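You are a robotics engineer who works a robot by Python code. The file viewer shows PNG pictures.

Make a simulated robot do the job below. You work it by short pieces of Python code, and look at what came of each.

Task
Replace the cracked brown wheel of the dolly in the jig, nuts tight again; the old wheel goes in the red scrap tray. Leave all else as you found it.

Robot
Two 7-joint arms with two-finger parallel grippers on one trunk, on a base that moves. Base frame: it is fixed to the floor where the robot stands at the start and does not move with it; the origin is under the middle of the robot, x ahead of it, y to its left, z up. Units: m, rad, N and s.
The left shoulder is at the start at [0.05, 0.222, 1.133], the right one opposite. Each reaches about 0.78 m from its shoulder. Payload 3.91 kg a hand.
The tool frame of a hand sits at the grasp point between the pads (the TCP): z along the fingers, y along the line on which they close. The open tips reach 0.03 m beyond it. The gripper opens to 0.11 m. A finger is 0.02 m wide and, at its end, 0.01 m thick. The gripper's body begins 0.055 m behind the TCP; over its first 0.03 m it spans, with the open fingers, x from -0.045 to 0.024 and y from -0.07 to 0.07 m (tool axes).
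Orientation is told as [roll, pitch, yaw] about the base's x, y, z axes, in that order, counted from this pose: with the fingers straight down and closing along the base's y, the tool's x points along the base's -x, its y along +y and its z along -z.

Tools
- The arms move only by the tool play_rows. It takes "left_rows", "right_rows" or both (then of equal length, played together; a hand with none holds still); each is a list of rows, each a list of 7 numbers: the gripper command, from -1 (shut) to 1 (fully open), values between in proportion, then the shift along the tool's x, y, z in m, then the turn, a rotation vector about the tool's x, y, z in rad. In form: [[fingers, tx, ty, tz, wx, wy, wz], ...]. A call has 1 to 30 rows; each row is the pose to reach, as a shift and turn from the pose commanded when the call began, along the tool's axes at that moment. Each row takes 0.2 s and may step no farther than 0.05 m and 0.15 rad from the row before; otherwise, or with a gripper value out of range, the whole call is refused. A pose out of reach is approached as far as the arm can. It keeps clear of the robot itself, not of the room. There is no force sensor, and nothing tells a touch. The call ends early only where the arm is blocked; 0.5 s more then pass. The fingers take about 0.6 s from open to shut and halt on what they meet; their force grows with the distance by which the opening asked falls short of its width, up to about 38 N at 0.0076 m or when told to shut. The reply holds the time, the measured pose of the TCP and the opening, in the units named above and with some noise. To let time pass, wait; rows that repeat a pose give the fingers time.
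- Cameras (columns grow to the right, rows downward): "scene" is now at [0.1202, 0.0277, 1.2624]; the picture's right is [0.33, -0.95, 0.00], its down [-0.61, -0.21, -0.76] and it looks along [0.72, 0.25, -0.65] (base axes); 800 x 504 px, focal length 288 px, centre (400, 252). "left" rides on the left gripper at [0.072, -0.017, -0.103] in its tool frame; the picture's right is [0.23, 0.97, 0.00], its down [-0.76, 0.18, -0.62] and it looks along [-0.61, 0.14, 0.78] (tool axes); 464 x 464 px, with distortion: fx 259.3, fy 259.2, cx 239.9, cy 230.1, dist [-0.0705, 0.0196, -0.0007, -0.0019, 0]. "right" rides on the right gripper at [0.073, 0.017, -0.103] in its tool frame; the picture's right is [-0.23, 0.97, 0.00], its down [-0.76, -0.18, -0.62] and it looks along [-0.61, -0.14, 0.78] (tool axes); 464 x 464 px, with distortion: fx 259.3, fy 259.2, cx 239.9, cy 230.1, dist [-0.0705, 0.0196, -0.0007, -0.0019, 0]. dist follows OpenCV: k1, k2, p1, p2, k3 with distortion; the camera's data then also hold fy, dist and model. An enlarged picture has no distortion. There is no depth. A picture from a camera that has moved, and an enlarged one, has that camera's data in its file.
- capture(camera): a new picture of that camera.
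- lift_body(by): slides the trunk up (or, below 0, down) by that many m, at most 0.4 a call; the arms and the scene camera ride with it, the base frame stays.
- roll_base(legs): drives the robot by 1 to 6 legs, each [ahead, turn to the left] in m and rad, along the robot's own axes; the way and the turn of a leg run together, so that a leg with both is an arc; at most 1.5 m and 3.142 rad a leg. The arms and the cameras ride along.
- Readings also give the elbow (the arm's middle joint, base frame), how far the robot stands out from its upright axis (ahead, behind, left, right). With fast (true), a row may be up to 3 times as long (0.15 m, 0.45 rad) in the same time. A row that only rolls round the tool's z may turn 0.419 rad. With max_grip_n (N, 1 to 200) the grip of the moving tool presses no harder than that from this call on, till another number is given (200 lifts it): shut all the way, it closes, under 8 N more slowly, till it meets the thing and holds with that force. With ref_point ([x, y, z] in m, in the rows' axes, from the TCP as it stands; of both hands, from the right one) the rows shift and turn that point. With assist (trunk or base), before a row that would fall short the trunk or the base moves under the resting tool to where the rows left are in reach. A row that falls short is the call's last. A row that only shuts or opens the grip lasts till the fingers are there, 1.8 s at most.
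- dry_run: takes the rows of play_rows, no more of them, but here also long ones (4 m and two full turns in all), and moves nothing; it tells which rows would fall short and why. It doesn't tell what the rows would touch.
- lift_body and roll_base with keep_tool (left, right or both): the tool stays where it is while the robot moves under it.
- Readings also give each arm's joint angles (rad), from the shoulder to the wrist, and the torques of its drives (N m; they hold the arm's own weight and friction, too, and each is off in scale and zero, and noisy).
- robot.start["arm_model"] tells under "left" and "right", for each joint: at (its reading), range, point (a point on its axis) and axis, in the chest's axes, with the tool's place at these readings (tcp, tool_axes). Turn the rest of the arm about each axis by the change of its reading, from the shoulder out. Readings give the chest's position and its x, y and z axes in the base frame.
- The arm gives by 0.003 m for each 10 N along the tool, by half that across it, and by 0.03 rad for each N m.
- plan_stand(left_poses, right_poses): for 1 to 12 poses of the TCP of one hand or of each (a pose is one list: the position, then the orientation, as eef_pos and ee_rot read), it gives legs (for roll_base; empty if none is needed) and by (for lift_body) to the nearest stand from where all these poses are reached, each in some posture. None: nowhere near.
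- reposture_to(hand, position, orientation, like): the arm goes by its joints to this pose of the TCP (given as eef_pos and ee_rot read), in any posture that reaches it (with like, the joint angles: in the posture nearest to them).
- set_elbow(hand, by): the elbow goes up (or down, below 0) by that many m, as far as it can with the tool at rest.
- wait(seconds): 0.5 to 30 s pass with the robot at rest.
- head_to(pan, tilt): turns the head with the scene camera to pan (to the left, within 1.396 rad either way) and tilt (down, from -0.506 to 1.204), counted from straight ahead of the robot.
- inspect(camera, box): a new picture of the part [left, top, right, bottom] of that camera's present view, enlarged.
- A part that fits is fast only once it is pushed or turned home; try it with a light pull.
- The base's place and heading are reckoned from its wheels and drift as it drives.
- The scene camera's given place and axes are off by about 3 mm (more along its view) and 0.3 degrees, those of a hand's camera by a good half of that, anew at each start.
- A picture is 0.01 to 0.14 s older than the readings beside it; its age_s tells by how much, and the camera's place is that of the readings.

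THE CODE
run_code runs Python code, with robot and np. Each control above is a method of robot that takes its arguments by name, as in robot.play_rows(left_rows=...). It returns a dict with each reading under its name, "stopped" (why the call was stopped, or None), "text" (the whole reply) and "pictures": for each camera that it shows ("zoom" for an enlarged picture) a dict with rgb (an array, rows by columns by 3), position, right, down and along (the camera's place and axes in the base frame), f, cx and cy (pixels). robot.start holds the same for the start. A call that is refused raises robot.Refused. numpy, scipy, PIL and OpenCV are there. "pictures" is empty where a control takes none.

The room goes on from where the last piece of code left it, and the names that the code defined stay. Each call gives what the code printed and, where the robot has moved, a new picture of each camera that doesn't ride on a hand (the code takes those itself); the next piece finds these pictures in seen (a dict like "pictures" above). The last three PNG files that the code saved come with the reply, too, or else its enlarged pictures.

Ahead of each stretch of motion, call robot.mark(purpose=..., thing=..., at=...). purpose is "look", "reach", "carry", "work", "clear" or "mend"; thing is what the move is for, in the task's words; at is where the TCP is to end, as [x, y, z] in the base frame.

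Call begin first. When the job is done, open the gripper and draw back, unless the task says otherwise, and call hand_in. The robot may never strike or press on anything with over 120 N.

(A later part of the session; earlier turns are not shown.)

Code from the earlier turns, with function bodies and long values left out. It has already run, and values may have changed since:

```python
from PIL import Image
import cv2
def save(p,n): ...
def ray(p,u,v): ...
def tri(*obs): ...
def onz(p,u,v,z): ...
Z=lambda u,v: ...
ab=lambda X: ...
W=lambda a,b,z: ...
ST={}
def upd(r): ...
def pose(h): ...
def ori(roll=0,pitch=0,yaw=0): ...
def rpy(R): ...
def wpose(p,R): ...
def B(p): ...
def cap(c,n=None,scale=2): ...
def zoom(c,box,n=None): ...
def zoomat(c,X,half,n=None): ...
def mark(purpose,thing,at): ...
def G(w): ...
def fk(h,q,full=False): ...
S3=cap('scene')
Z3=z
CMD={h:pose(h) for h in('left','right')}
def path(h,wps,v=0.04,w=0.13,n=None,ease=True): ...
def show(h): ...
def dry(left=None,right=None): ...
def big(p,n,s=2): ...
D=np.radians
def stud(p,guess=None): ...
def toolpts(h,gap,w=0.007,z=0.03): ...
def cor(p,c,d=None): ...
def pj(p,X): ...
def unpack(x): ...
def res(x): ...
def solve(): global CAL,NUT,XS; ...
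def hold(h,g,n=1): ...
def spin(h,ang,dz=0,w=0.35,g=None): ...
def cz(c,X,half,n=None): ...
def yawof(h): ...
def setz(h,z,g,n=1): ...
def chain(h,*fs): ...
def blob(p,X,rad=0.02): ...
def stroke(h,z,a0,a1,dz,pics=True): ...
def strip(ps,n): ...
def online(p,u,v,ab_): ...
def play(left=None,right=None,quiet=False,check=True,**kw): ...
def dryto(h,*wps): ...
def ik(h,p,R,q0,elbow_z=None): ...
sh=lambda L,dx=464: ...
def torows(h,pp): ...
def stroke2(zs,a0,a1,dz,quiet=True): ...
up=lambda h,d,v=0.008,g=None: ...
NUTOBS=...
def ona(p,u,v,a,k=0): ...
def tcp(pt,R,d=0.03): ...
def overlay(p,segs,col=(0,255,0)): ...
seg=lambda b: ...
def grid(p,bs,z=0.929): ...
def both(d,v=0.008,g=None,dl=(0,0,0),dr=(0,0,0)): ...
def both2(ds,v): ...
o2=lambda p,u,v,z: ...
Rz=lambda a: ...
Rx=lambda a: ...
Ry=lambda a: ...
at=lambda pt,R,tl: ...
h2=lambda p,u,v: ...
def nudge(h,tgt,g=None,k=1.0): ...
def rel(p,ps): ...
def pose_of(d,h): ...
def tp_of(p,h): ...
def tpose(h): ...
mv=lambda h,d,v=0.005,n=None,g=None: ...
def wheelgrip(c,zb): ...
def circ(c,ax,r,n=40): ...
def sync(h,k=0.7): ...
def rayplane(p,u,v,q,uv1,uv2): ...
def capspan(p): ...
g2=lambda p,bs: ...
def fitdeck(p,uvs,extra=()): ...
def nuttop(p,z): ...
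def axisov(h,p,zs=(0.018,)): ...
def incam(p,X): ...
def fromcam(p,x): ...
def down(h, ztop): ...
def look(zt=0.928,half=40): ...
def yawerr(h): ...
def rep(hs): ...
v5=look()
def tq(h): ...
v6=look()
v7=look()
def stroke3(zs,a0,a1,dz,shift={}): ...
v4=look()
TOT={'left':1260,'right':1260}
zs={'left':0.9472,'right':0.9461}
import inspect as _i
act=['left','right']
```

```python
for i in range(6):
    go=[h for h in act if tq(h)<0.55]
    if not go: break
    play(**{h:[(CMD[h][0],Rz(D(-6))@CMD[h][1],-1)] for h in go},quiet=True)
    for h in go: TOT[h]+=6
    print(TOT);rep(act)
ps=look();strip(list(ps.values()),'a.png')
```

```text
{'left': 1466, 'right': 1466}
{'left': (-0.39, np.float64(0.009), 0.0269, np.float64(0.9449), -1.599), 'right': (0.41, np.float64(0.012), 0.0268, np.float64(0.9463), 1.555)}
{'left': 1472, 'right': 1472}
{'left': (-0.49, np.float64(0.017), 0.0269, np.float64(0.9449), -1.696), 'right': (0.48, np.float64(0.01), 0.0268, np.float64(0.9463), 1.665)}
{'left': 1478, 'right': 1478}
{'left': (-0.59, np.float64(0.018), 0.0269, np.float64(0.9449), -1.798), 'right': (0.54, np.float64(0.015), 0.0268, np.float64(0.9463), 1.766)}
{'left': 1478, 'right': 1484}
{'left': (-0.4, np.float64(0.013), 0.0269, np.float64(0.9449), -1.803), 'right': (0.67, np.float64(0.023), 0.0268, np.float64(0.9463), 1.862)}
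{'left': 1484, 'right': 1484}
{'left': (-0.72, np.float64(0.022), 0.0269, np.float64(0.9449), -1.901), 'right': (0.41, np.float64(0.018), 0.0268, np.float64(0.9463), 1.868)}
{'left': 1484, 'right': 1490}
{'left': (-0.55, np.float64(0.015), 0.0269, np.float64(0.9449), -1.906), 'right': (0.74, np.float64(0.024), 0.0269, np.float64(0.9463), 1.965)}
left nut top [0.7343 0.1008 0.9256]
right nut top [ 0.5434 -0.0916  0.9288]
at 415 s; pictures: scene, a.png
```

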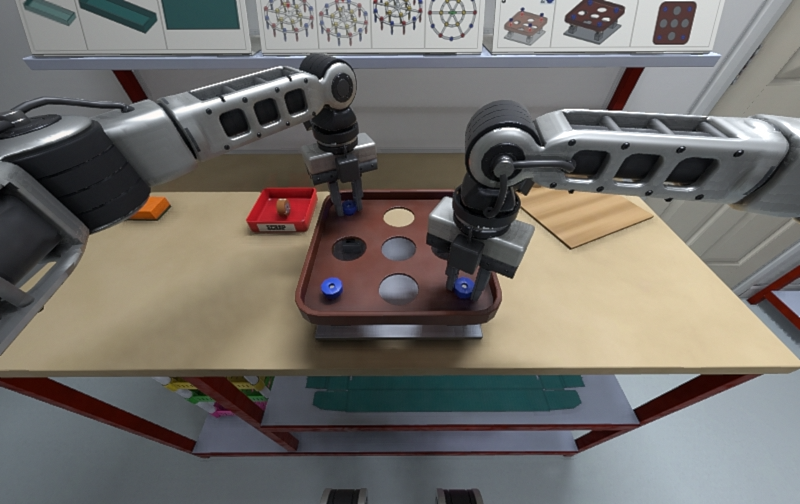

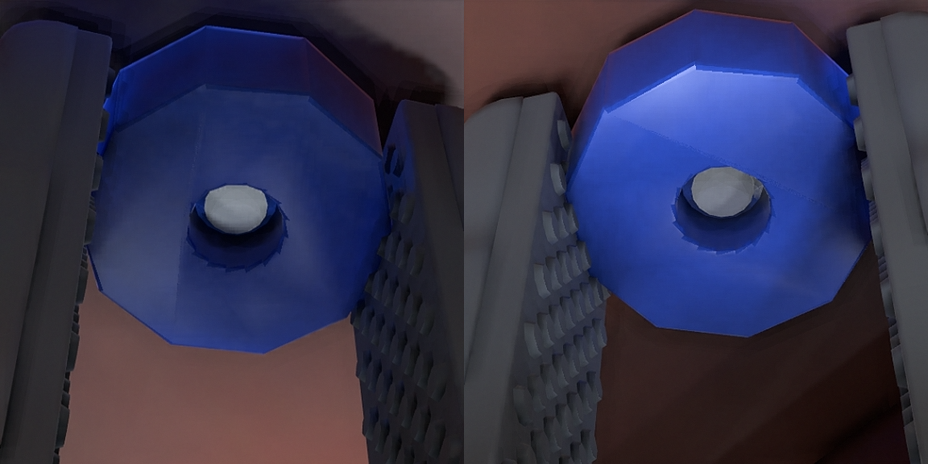

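```python
import types
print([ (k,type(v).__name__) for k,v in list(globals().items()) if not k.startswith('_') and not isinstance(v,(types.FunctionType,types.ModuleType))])
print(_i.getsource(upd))
for h in act: show(h)
print(ST['text'] if 'text' in ST else ST.keys())
```

```text
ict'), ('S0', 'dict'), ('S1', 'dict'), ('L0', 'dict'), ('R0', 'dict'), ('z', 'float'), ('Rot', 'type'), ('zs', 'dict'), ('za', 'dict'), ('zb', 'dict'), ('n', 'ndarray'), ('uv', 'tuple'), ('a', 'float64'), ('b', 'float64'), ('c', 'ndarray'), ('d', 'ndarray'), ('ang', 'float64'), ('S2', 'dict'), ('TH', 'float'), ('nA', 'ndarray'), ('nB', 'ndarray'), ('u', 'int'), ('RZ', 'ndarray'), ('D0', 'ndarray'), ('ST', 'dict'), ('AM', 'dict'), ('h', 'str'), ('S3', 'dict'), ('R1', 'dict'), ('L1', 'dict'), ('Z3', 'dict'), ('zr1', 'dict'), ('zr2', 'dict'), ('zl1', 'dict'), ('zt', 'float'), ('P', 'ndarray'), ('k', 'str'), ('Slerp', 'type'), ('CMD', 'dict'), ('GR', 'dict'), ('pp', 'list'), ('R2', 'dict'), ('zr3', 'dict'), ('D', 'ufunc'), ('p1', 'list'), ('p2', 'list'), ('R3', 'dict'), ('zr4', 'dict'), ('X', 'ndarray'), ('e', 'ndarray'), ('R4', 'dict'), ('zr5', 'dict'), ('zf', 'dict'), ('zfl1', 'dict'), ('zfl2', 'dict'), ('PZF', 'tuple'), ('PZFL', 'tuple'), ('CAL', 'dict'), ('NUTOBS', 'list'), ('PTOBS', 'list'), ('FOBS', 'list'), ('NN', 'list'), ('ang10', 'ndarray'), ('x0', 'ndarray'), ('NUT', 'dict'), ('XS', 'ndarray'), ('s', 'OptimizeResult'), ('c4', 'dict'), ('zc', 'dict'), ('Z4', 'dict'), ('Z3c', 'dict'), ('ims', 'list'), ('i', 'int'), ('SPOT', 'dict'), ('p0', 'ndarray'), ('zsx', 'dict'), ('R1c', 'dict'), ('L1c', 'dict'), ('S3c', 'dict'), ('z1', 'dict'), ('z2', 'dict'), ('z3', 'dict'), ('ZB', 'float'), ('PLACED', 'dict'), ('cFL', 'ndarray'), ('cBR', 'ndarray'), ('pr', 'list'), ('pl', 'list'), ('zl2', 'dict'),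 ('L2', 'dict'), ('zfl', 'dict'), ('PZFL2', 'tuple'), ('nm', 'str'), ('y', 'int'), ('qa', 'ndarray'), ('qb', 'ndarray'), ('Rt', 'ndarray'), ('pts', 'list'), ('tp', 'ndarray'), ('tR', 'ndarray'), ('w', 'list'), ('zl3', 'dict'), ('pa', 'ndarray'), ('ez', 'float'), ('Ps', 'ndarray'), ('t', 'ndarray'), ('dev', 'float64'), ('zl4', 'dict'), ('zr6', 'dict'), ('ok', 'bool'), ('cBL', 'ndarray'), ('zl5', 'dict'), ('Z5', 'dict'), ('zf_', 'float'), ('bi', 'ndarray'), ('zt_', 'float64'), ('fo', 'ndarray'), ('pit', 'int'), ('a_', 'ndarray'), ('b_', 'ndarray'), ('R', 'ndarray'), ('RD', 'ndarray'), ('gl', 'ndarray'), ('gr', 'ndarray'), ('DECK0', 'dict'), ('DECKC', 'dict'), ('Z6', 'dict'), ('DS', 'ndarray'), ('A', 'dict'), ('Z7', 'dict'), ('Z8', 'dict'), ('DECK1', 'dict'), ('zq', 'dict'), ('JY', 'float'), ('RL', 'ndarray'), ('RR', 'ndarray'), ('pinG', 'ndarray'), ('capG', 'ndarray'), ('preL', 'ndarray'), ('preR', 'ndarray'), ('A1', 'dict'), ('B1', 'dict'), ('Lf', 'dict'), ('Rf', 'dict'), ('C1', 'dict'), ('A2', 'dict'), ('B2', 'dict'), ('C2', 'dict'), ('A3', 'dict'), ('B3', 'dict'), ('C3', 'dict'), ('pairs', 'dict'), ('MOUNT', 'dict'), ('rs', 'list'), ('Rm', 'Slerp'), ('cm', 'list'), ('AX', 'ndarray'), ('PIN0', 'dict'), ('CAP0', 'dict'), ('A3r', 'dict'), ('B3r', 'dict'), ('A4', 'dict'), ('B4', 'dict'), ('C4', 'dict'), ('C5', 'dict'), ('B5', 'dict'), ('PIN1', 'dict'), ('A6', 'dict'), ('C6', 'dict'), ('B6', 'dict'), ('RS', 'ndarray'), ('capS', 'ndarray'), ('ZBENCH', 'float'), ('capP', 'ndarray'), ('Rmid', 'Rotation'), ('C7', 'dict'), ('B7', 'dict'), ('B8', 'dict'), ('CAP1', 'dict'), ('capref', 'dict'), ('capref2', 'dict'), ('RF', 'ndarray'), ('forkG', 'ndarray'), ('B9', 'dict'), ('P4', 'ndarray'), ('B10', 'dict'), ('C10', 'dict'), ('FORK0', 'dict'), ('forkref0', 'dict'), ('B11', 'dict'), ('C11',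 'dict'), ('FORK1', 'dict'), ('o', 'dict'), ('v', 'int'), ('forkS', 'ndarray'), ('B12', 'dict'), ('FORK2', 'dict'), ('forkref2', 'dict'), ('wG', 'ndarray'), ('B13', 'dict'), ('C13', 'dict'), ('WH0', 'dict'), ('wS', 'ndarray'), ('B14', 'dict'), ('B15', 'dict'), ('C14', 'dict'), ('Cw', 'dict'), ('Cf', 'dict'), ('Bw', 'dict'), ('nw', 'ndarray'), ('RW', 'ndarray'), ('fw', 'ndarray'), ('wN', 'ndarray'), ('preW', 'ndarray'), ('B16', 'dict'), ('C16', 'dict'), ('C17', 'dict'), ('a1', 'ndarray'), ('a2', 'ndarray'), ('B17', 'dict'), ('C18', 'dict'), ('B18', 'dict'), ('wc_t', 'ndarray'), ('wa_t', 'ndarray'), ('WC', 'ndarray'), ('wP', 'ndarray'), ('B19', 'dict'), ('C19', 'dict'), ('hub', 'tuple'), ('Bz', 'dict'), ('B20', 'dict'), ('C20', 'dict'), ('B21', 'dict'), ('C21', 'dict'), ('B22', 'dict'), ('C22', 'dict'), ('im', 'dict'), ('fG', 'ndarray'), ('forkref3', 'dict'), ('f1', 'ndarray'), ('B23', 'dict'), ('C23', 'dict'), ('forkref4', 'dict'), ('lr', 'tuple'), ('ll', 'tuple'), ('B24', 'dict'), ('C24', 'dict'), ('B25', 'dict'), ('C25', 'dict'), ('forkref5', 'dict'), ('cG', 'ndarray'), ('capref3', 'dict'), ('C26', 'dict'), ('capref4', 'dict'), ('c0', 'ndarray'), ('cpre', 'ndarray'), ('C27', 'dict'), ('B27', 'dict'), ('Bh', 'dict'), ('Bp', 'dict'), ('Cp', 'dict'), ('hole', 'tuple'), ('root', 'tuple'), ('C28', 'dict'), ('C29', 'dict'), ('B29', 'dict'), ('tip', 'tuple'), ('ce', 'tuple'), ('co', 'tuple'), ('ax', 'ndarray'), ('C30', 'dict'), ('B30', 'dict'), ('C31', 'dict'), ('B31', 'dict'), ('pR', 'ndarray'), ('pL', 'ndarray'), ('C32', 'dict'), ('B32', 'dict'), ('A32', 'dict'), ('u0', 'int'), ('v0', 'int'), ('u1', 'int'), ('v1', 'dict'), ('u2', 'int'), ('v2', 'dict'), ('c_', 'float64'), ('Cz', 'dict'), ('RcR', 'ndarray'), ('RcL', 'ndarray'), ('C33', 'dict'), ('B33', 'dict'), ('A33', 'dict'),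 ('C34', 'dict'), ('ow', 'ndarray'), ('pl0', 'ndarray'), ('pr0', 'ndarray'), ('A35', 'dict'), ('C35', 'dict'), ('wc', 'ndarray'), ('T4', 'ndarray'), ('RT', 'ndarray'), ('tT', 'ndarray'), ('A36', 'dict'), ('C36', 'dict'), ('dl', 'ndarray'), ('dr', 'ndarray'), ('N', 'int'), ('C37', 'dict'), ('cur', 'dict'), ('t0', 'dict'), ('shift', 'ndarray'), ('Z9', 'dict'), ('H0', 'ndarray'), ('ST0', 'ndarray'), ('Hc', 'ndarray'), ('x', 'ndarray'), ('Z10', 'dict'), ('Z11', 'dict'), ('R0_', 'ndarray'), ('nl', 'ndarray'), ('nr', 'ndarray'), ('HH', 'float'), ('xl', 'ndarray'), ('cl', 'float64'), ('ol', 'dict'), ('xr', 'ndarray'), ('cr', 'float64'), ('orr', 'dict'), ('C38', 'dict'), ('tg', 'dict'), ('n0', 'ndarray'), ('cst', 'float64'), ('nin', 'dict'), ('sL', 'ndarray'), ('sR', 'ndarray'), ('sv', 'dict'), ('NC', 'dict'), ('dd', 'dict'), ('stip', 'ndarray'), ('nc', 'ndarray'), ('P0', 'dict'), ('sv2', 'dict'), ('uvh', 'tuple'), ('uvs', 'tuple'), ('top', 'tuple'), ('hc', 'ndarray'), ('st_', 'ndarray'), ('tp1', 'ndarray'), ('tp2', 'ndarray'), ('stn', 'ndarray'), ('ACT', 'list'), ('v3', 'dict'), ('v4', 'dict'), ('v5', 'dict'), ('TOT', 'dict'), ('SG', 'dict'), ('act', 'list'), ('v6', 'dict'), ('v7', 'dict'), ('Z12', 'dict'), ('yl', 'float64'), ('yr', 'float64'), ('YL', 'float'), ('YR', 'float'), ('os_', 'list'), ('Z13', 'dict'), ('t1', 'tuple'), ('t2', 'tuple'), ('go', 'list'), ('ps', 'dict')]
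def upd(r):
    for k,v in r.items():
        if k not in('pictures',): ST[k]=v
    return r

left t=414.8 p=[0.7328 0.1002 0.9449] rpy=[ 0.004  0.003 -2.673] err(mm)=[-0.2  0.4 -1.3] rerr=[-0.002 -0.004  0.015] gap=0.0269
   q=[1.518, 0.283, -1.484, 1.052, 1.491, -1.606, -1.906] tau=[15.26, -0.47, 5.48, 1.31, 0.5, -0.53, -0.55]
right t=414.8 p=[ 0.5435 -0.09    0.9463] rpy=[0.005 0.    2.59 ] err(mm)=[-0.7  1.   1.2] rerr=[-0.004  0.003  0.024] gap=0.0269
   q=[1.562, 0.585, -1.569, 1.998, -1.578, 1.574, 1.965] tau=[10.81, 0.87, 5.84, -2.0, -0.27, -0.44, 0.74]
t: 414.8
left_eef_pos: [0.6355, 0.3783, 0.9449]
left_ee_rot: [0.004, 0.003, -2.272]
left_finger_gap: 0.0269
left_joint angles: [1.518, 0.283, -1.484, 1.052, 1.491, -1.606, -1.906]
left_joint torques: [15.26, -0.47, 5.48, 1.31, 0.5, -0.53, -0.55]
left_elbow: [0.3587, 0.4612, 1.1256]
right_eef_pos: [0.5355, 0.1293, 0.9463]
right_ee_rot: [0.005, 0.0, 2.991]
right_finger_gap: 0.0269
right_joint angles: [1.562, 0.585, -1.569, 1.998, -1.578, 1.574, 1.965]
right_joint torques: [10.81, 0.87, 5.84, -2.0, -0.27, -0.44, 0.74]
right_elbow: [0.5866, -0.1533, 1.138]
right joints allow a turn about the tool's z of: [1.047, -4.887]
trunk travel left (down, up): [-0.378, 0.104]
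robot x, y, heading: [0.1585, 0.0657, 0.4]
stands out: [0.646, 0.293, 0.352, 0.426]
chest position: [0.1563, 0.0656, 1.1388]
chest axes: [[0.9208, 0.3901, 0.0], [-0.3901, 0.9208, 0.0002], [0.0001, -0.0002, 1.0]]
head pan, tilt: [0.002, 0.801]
at 415 s; pictures: none, as the robot has not moved
```

```python
def enh(p):
    x=p['rgb'][...,2].astype(float); lo,hi=np.percentile(x,[15,92]); x=np.clip((x-lo)/(hi-lo),0,1)
    return np.dstack([x*255]*3).astype(np.uint8)
Image.fromarray(np.vstack([np.hstack([enh(v4[h]) for h in act]),np.hstack([enh(ps[h]) for h in act])])).save('a.png')
Image.fromarray(np.vstack([np.hstack([enh(v[h]) for h in act]) for v in (v5,v6,v7)])).save('b.png')
print(ps['left'].keys())
```

```text
dict_keys(['position', 'right', 'down', 'along', 'f', 'cx', 'cy', 'age_s', 'rgb'])
at 415 s; pictures: a.png, b.png
```

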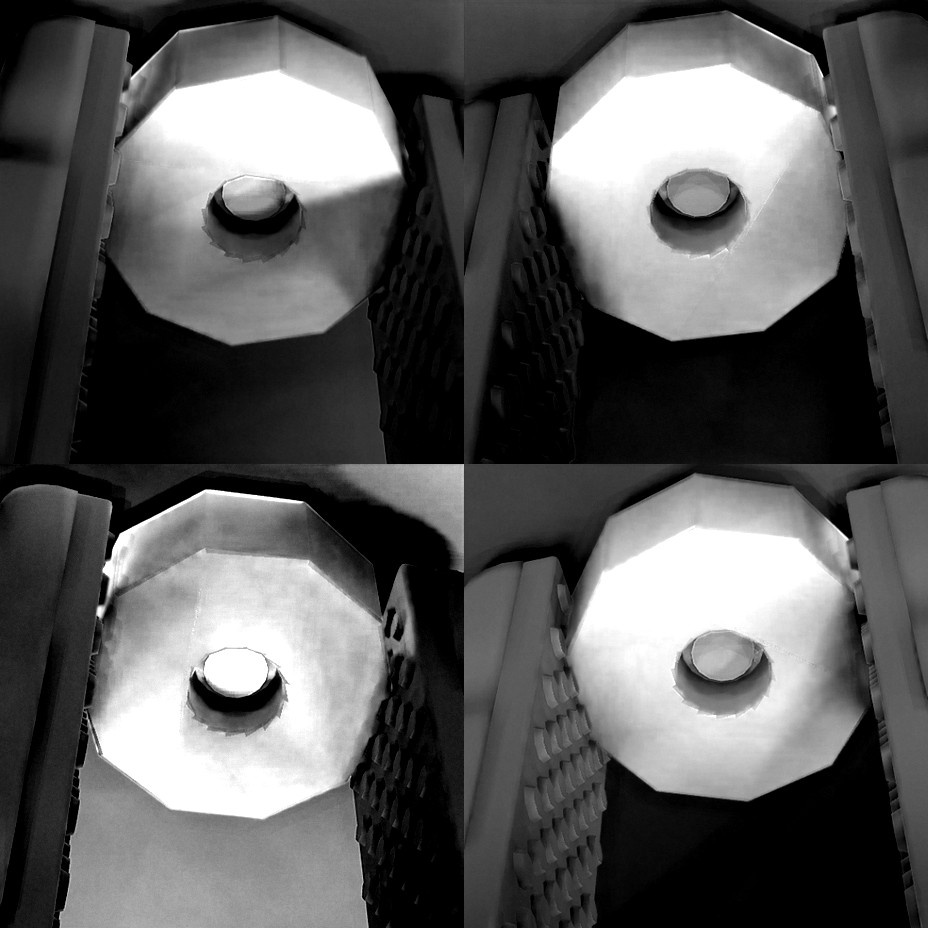

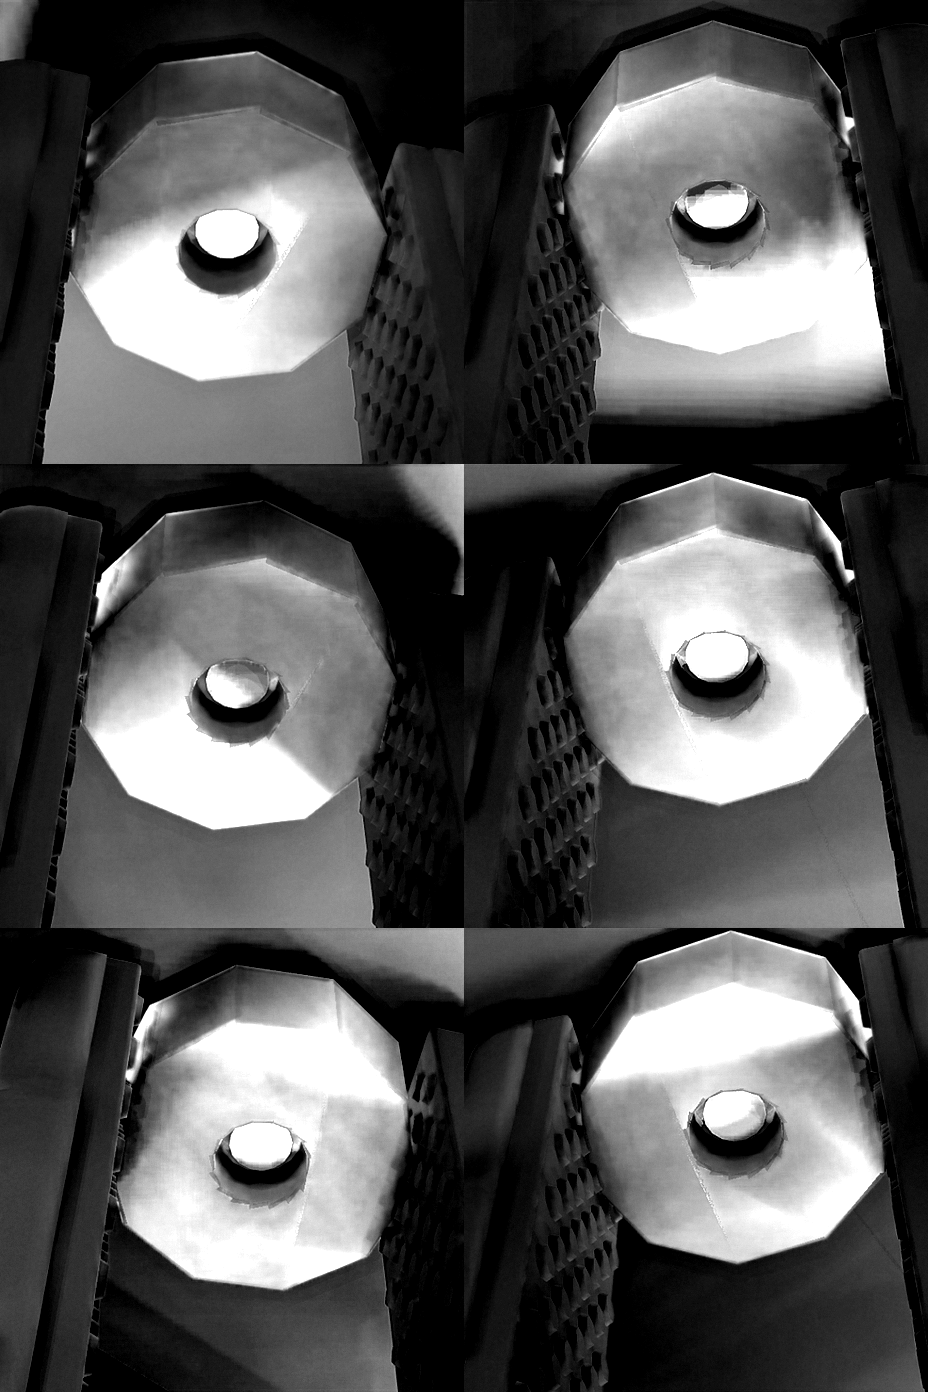

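```python
def vang(p,uvs,z=0.927,c=None):
    P=np.array([onz(p,u,v,z)[:2] for u,v in uvs])
    if c is None: c=P.mean(0)
    return np.round(np.degrees(np.arctan2(*(P-c).T[::-1]))%36,1),np.round(np.linalg.norm(P-c,axis=1),4),c
print(vang(v7['left'],[(238,93),(338,103),(286,362),(194,351)]))
print(vang(v7['right'],[(732-464,54),(737-464,335)]))
qs=[cz('scene',np.r_[NUT[k][:2],0.927],16) for k in('FL','BR')]
print([q['rgb'].shape for q in qs]); strip(qs,'a.png')
```

```text
(array([12.7, 14.3, 13.2, 13.3]), array([0.0149, 0.0152, 0.0151, 0.0151]), array([0.5438, 0.099 ]))
(array([15.3, 15.3]), array([0.0154, 0.0154]), array([ 0.7335, -0.0915]))
[(504, 800, 3), (504, 800, 3)]
at 415 s; pictures: a.png
```

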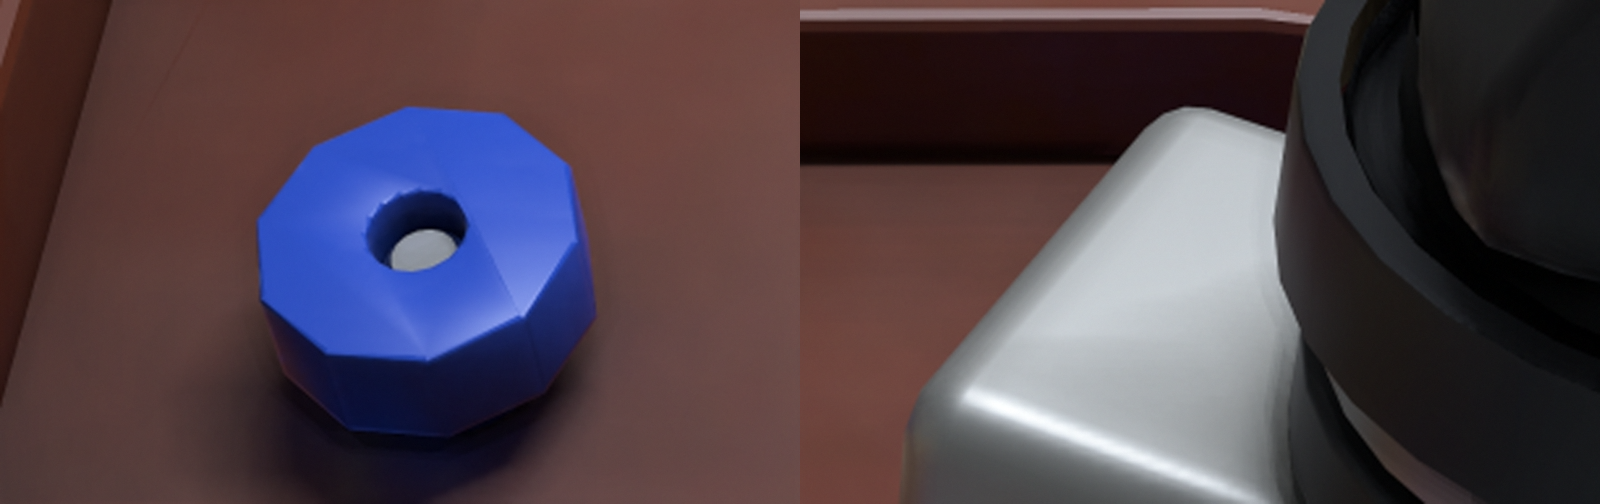

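```python
q=qs[0]
vv=[(410,108),(503,114),(570,166),(576,242),(522,317),(428,358),(327,351),(262,299),(258,220),(314,148)]
print(vang(q,vv))
c=vang(q,vv)[2]
def dirang(p,u0,u1,z=0.927):
    d=onz(p,*u1,z)-onz(p,*u0,z);return np.degrees(np.arctan2(d[1],d[0]))
print('seam now',dirang(q,(470,222),(522,317)))
print('seam v7',dirang(v7['left'],(322,1110-928),(300,1230-928)))
print(NUT)
```

```text
(array([12.2, 13.2, 12.1, 13. , 12.8, 13.3, 12.5, 13.1, 13.3, 13.5]), array([0.0147, 0.0148, 0.0149, 0.0148, 0.0147, 0.0146, 0.0147, 0.0149, 0.0149, 0.0148]), array([0.5435, 0.1003]))
seam now -149.09117680557816
seam v7 -147.45541331989835
{'FL': array([0.544 , 0.0995, 0.3233]), 'FR': array([ 0.5442, -0.0916,  0.3314]), 'BL': array([0.7335, 0.1006, 0.3171]), 'BR': array([ 0.7343, -0.0899,  0.3213])}
at 415 s; pictures: none, as the robot has not moved
```

```python
print('BR',dirang(v7['right'],(683-464,1115-928),(720-464,1230-928)))
print('BL',dirang(ps['left'],(203,95),(180,290)))
print('FR',dirang(ps['right'],(620-464,115),(830-464,205)))
print(vang(ps['left'],[(205,85),(307,94),(263,353),(172,345)]))
print(vang(ps['right'],[(695-464,66),(798-464,76),(749-464,336),(661-464,328)]))
print([(o[0],o[2]) for o in NUTOBS])
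ims=[cv2.resize(o[1]['rgb'],(464,int(464*o[1]['rgb'].shape[0]/o[1]['rgb'].shape[1]))) if 'cv2' in globals() else np.array(Image.fromarray(o[1]['rgb']).resize((464,int(464*o[1]['rgb'].shape[0]/o[1]['rgb'].shape[1])))) for o in NUTOBS]
ims=[np.pad(x,((0,464-x.shape[0]),(0,0),(0,0))) for x in ims]
while len(ims)%4: ims.append(np.zeros((464,464,3),np.uint8))
Image.fromarray(np.vstack([np.hstack(ims[i:i+4]) for i in range(0,len(ims),4)])).save('a.png')
```

```text
BR 172.93038686583049
BL -146.82283195715732
FR -160.6980726252415
(array([14.5, 15.4, 14.6, 15.1]), array([0.0149, 0.0151, 0.015 , 0.015 ]), array([0.7323, 0.1   ]))
(array([1.6, 2. , 1. , 2.5]), array([0.0151, 0.0153, 0.015 , 0.0152]), array([ 0.5422, -0.0908]))
[('right', 'FR'), ('right', 'FR'), ('right', 'FR'), ('right', 'FR'), ('right', 'FL'), ('left', 'FL'), ('scene', 'FR'), ('left', 'FL'), ('left', 'FL'), ('left', 'FL'), ('right', 'BR'), ('left', 'BL')]
at 415 s; pictures: a.png
```

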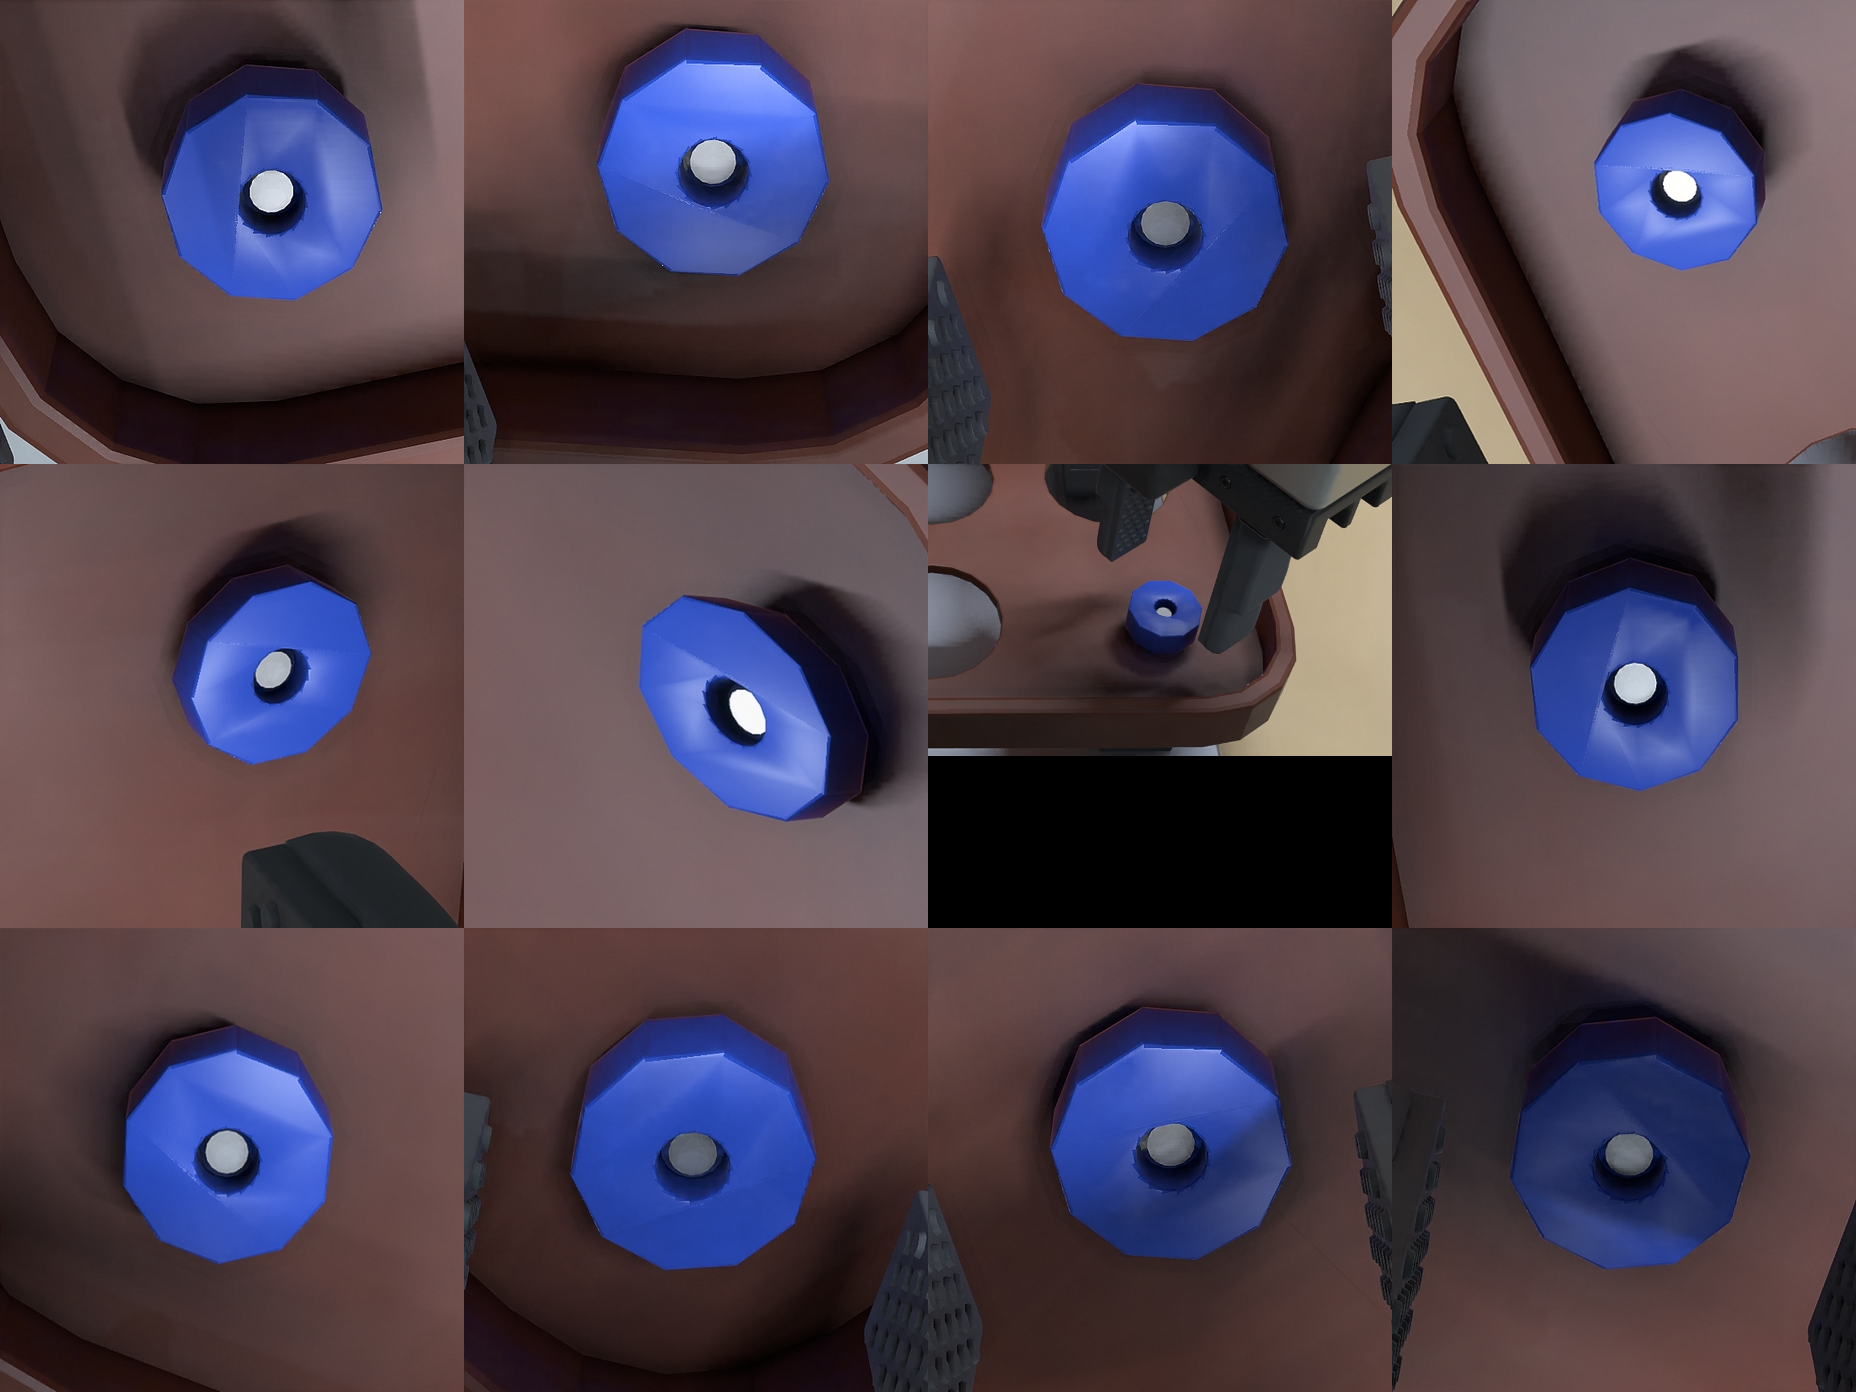

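```python
def seam(p,u0,u1,cu,z=0.927):
    A,B,C=[onz(p,*u,z)[:2] for u in(u0,u1,cu)]
    d=(B-A)/np.linalg.norm(B-A);f=A+d*((C-A)@d)-C
    return round(np.degrees(np.arctan2(f[1],f[0])),1),round(np.linalg.norm(f)*1000,1)
O=[o[1] for o in NUTOBS]
print('orig FR',seam(O[0],(246,97),(234,280),(271,200)),seam(O[1],(610-464,165),(797-464,238),(713-464,170)))
print('orig FL',seam(O[7],(1627-1392,592-464),(1585-1392,770-464),(1635-1392,690-464)))
print('orig BR',seam(O[10],(1070-928,1133-928),(1270-928,1105-928),(1171-928,1156-928)))
print('now FL',seam(q,(470,222),(522,317),(417,231)),seam(v7['left'],(322,1110-928),(300,1230-928),(261,1165-928)))
print('now BR',seam(v7['right'],(683-464,1115-928),(720-464,1230-928),(735-464,1135-928)))
print('now BL',seam(ps['left'],(203,95),(180,290),(238,227)))
print('now FR',seam(ps['right'],(620-464,115),(830-464,205),(723-464,210)))
```

```text
orig FR (np.float64(163.2), np.float64(4.3)) (np.float64(162.3), np.float64(4.4))
orig FL (np.float64(164.2), np.float64(4.2))
orig BR (np.float64(-22.9), np.float64(4.9))
now FL (np.float64(-59.1), np.float64(4.6)) (np.float64(-57.5), np.float64(4.8))
now BR (np.float64(82.9), np.float64(4.2))
now BL (np.float64(123.2), np.float64(4.7))
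now FR (np.float64(-70.7), np.float64(4.9))
at 415 s; pictures: none, as the robot has not moved
```

```python
def camyaw(p,c):
    d=np.array(p['position'])[:2]-np.array(c)[:2];return np.degrees(np.arctan2(d[1],d[0]))
for h,c_now,c7 in(('left',(0.7323,0.1),(0.5438,0.099)),('right',(0.5422,-0.0908),(0.7335,-0.0915))):
    y_now=np.degrees(rpy(pose(h)[1])[2])
    y7=y_now+camyaw(v7[h],c7)-camyaw(ps[h],c_now)
    print(h,ps[h]['position'],y_now,y7,y7%45)
```

```text
left [0.7879 0.1496 1.0475] -153.15161863846902 -153.0713717040984 26.928628295901603
right [ 0.5962 -0.1418  1.0499] 148.39606893888325 171.85904664848553 36.85904664848553
at 415 s; pictures: none, as the robot has not moved
```

```python
tL=np.array([0.5438,0.0994,0.9462]);tR=np.array([0.7338,-0.0909,0.9455])
def leg(h,t,yaw,bow,n=None):
    p0=CMD[h][0];y0=np.degrees(yawof(h));y0=y0-360 if y0>0 else y0
    m=(p0+t)/2+[0,bow,0];m[2]=0.99
    return path(h,[(np.r_[p0[:2],0.977],None,None),(m,ori(yaw=D((y0+yaw)/2)),None),(np.r_[t[:2],0.98],ori(yaw=D(yaw)),None),(np.r_[t[:2],0.972],None,None)],v=0.028,w=0.145,n=n)
rel=lambda h:[(CMD[h][0],Rz(0.022)@CMD[h][1],G(0.042))]
pl=chain('left',lambda:rel('left'),lambda:leg('left',tL,-105,0.015))
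pr=chain('right',lambda:rel('right'),lambda:leg('right',tR,-185,-0.015,n=len(pl)-1))
print(len(pl),len(pr))
print(np.round([x[0] for x in pl],3))
ex=lambda h,t,yaw:[(t,ori(yaw=D(yaw)),-1),(t,ori(yaw=D(yaw-35)),-1)]
print(robot.dry_run(left_rows=torows('left',pl+ex('left',tL,-105)),right_rows=torows('right',pr+ex('right',tR,-185)))['text'])
```

```text
11 11
[[0.733 0.1   0.946]
 [0.733 0.1   0.959]
 [0.725 0.101 0.978]
 [0.7   0.105 0.982]
 [0.675 0.109 0.985]
 [0.65  0.113 0.988]
 [0.624 0.112 0.989]
 [0.599 0.108 0.986]
 [0.574 0.104 0.983]
 [0.549 0.1   0.981]
 [0.544 0.099 0.972]]
every row is in reach
at 415 s; pictures: scene
```

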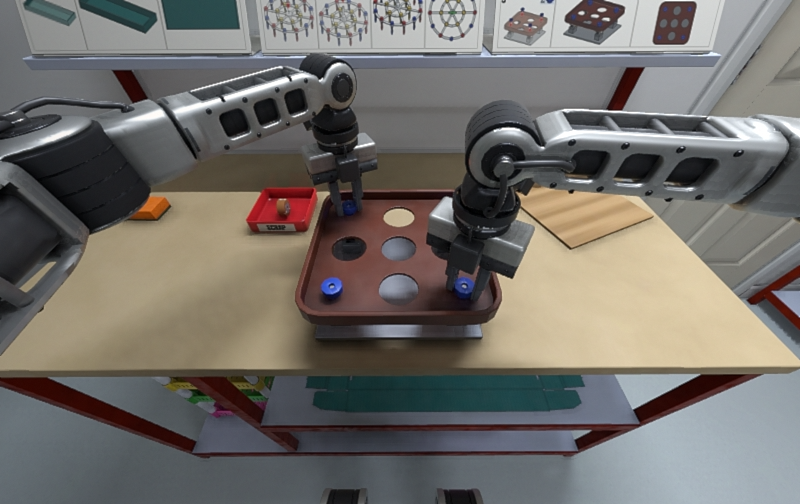

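```python
mark('clear','back-left and front-right blue nuts',CMD['left'][0]+[0,0,0.03])
play(**{h:rel(h) for h in act},quiet=True);rep(act)
mark('reach','front-left and back-right blue nuts (final crosswise tightening)',tL)
pl=leg('left',tL,-105,0.015);pr=leg('right',tR,-185,-0.015,n=len(pl))
play(left=pl,right=pr)
w1={h:cz(h,np.r_[t[:2],0.927],40) for h,t in(('left',tL),('right',tR))}
strip([overlay(w1[h],[[np.r_[t[:2],0.927]]]) for h,t in(('left',tL),('right',tR))],'a.png')
```

```text
{'left': (-0.08, np.float64(0.001), 0.0418, np.float64(0.9447), -1.899), 'right': (0.07, np.float64(0.002), 0.0422, np.float64(0.9452), 1.963)}
left t=418.0 p=[0.543  0.099  0.9712] rpy=[-0.002  0.002 -1.835] err(mm)=[-0.8 -0.4 -0.8] rerr=[ 0.002  0.001 -0.002] gap=0.0418
   q=[1.552, 0.618, -1.47, 2.014, 1.597, -1.662, -0.438] tau=[11.03, 0.28, 5.94, -0.74, 0.14, -0.02, -0.08]
right t=418.0 p=[ 0.7352 -0.0916  0.9724] rpy=[0.002  0.005  3.0562] err(mm)=[ 1.4 -0.7  0.4] rerr=[-0.002 -0.005  0.002] gap=0.0422
   q=[1.613, 0.248, -1.56, 1.016, -1.55, 1.609, 0.855] tau=[16.3, 0.87, 5.14, -0.94, -0.14, -0.19, 0.04]
at 418 s; pictures: scene, a.png
```

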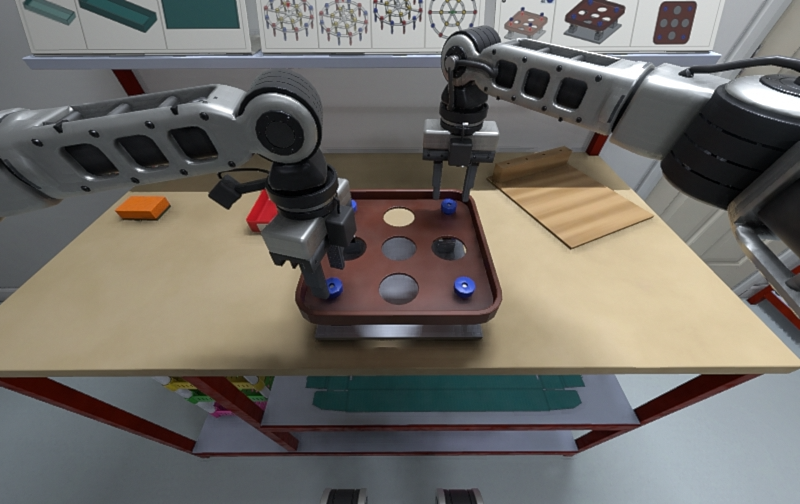

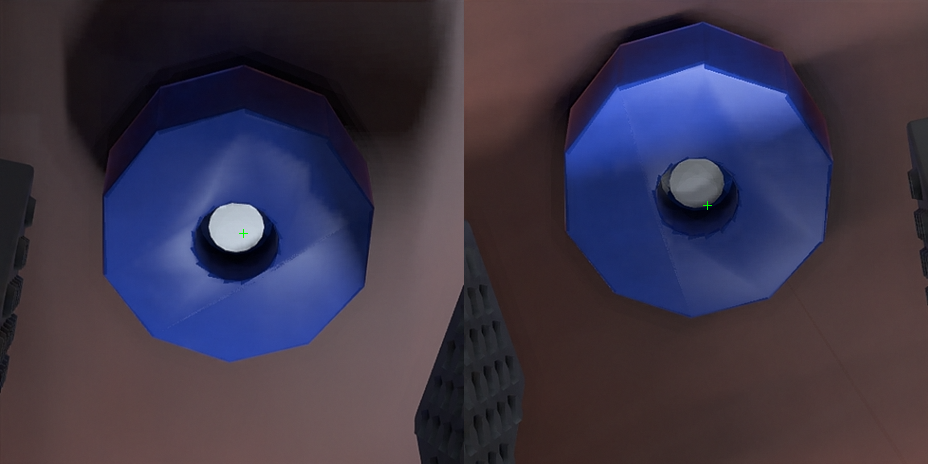

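```python
for h,t,uv in(('left',tL,(237,242)),('right',tR,(698-464,197))):
    c=onz(w1[h],*uv,0.927);print(h,c,t);t[:2]=0.5*(t[:2]+c[:2])
play(**{h:chain(h,lambda:path(h,[(t,None,None)],v=0.013)) for h,t in(('left',tL),('right',tR))},quiet=True)
play(**{h:hold(h,-1) for h in act},quiet=True);rep(act)
w2=look()
mark('work','front-left and back-right blue nuts (final crosswise tightening)',tL)
EX={h:0 for h in act};go=list(act)
for i in range(4):
    play(**{h:[(CMD[h][0],Rz(D(-6))@CMD[h][1],-1)] for h in go},quiet=True)
    for h in go: EX[h]+=6
    print(EX,end=' ');rep(act)
    go=[h for h in go if tq(h)<0.67]
    if not go: break
w3=look();strip(list(w2.values())+list(w3.values()),'a.png')
```

```text
left [0.5431 0.0983 0.927 ] [0.5438 0.0994 0.9462]
right [ 0.735  -0.0902  0.927 ] [ 0.7338 -0.0909  0.9455]
{'left': (-0.04, np.float64(-0.004), 0.0275, np.float64(0.9445), -0.443), 'right': (0.05, np.float64(-0.0), 0.0271, np.float64(0.945), 0.86)}
left nut top [0.5443 0.1003 0.9252]
right nut top [ 0.7356 -0.0915  0.9282]
{'left': 6, 'right': 6} {'left': (-0.43, np.float64(0.011), 0.0267, np.float64(0.9446), -0.532), 'right': (0.58, np.float64(0.015), 0.0268, np.float64(0.945), 0.949)}
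{'left': 12, 'right': 12} {'left': (-0.61, np.float64(0.015), 0.0267, np.float64(0.9447), -0.632), 'right': (0.7, np.float64(0.018), 0.0268, np.float64(0.945), 1.049)}
{'left': 18, 'right': 12} {'left': (-0.68, np.float64(0.02), 0.0267, np.float64(0.9447), -0.735), 'right': (0.57, np.float64(0.013), 0.0268, np.float64(0.945), 1.054)}
left nut top [0.5446 0.0999 0.9253]
right nut top [ 0.7349 -0.0903  0.9284]
at 422 s; pictures: scene, a.png
```

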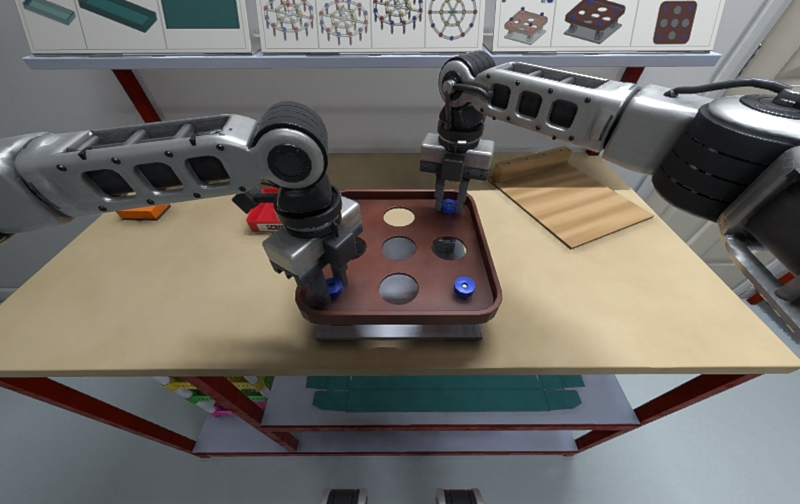

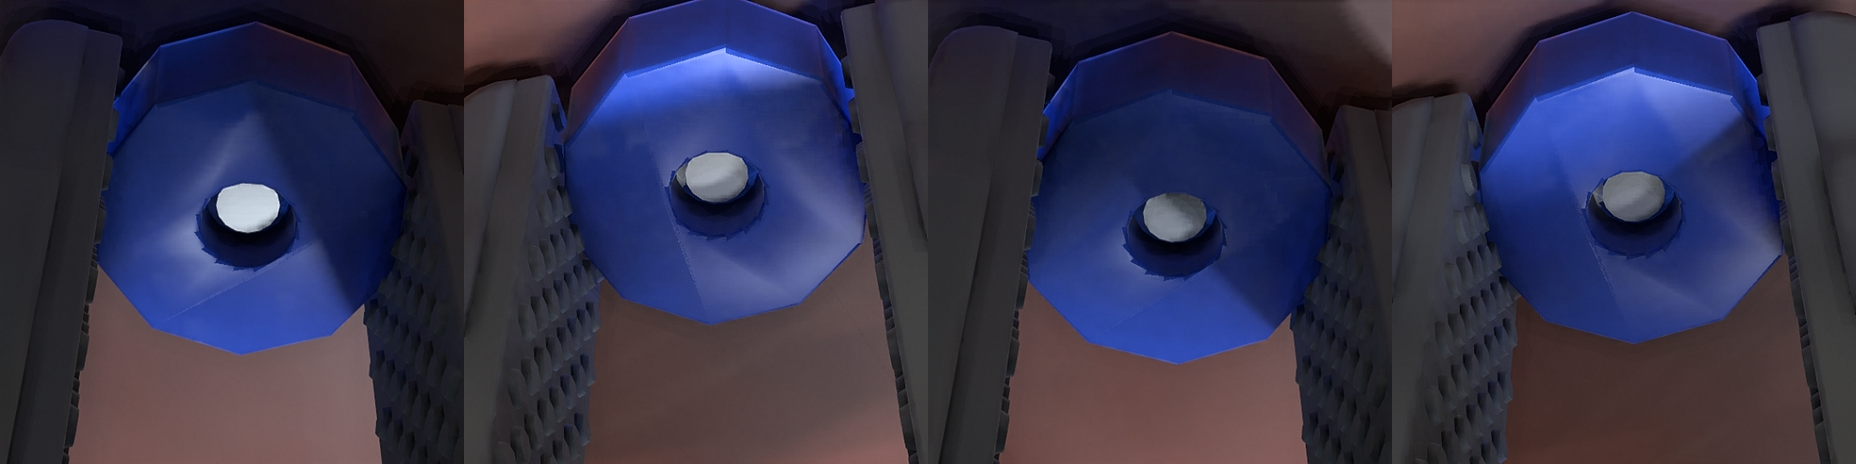

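```python
eL=np.array([0.47,0.26,1.05]);eR=np.array([0.52,-0.27,1.05])
mark('clear','dolly with its nuts',eL)
play(**{h:rel(h) for h in act},quiet=True);rep(act)
pr=path('right',[(CMD['right'][0]+[0,0,0.04],None,None),([0.68,-0.15,1.03],None,0.6),(eR,None,1)],v=0.035)
pl=path('left',[(CMD['left'][0]+[0,0,0.04],None,None),([0.52,0.15,1.025],None,0.6),(eL,None,1)],v=0.035,n=len(pr))
print(np.round([np.r_[x[0],x[2]] for x in pr],3))
play(left=pl,right=pr)
zoom('scene',[230,165,530,354],'a.png');zoom('scene',[240,180,330,237],'b.png');zoom('scene',[300,215,410,284],'c.png');
```

```text
{'left': (-0.03, np.float64(0.003), 0.0417, np.float64(0.9449), -0.73), 'right': (0.01, np.float64(-0.002), 0.0417, np.float64(0.9459), 1.044)}
[[ 0.734 -0.091  0.962 -0.236]
 [ 0.729 -0.097  0.99  -0.146]
 [ 0.709 -0.118  1.006  0.157]
 [ 0.689 -0.14   1.023  0.459]
 [ 0.666 -0.161  1.032  0.635]
 [ 0.639 -0.181  1.035  0.702]
 [ 0.613 -0.2    1.038  0.768]
 [ 0.586 -0.22   1.042  0.834]
 [ 0.56  -0.24   1.045  0.901]
 [ 0.533 -0.26   1.048  0.967]
 [ 0.52  -0.27   1.05   1.   ]]
left t=426.2 p=[0.4708 0.2599 1.049 ] rpy=[ 0.001 -0.004 -2.125] err(mm)=[ 0.8 -0.1 -1. ] rerr=[-0.004  0.001 -0.   ] gap=0.108
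   q=[1.669, 1.253, -1.246, 2.309, 1.887, -1.852, -1.019] tau=[6.47, -1.22, 4.76, -1.71, 0.01, -0.1, 0.01]
right t=426.2 p=[ 0.5183 -0.2695  1.0515] rpy=[-0.003   0.001   2.8672] err(mm)=[-1.7  0.5  1.5] rerr=[ 0.003 -0.002  0.   ] gap=0.1078
   q=[1.745, 1.18, -1.386, 2.126, -1.326, 1.824, 1.26] tau=[9.28, -1.15, 5.25, -2.27, 0.02, -0.05, -0.01]
at 426 s; pictures: scene, a.png, b.png, c.png
```

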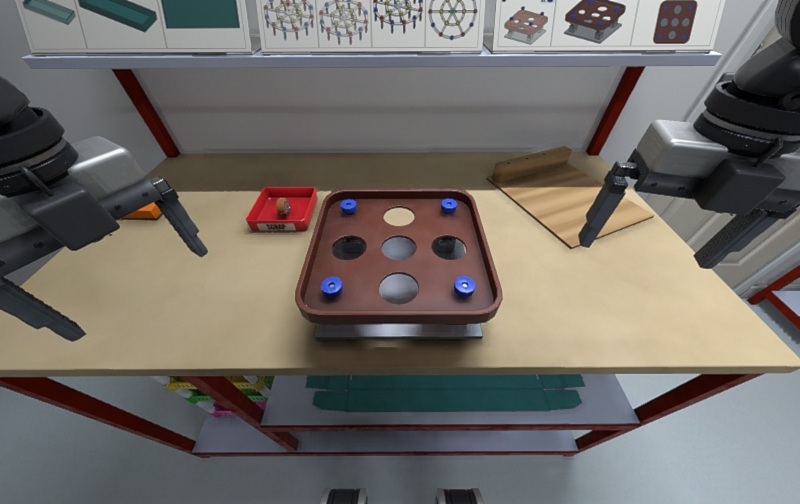

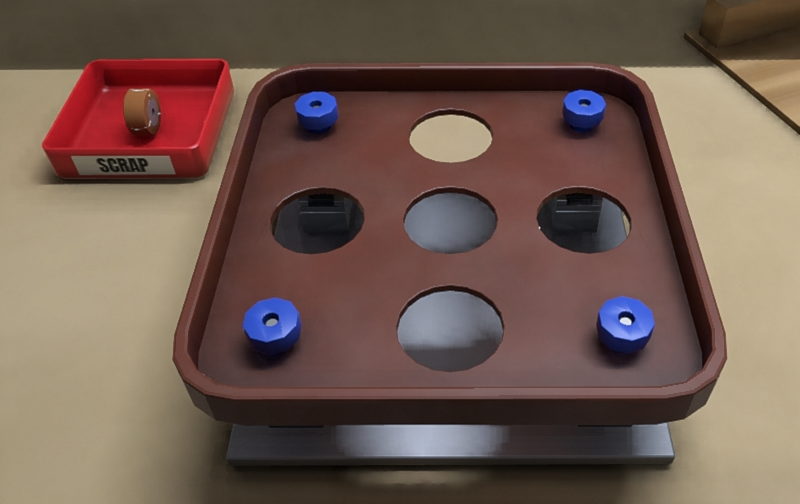

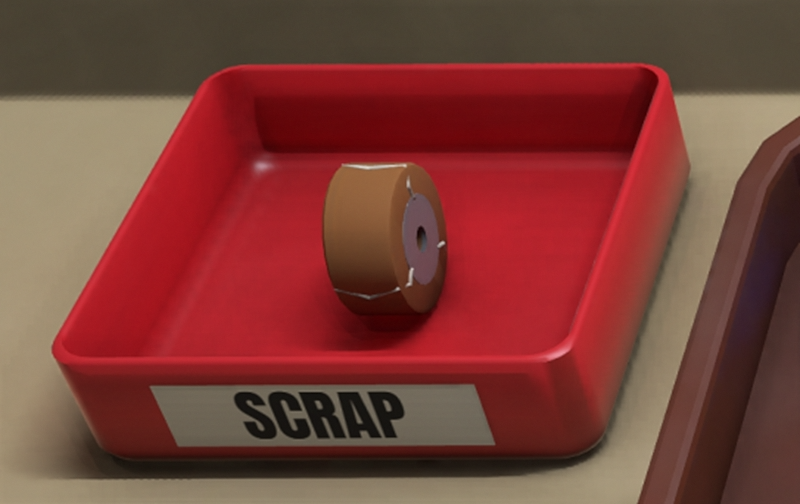

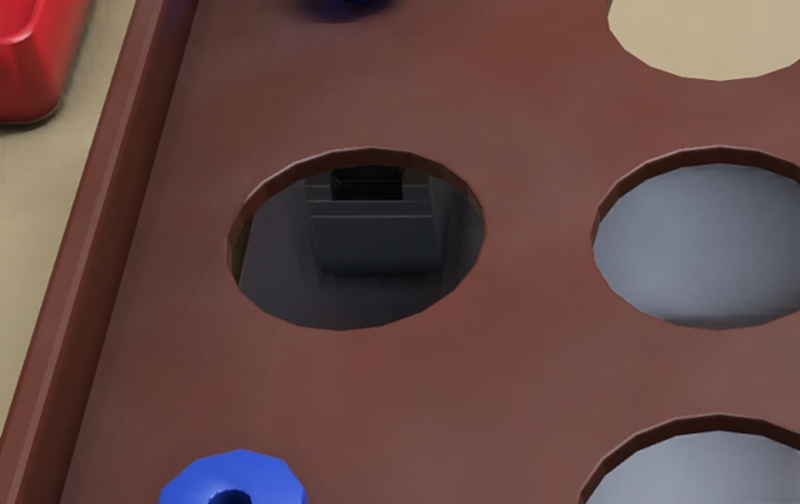

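```python
now=robot.capture(camera='scene')['pictures']['scene']
Image.fromarray(np.vstack([S3['rgb'],now['rgb']])).save('a.png')
Image.fromarray(np.vstack([Z3['rgb'],zoom('scene',[285,175,515,345])['rgb']])).save('b.png')
strip([robot.capture(camera=h)['pictures'][h] for h in act],'c.png')
```

```text
at 426 s; pictures: a.png, b.png, c.png
```

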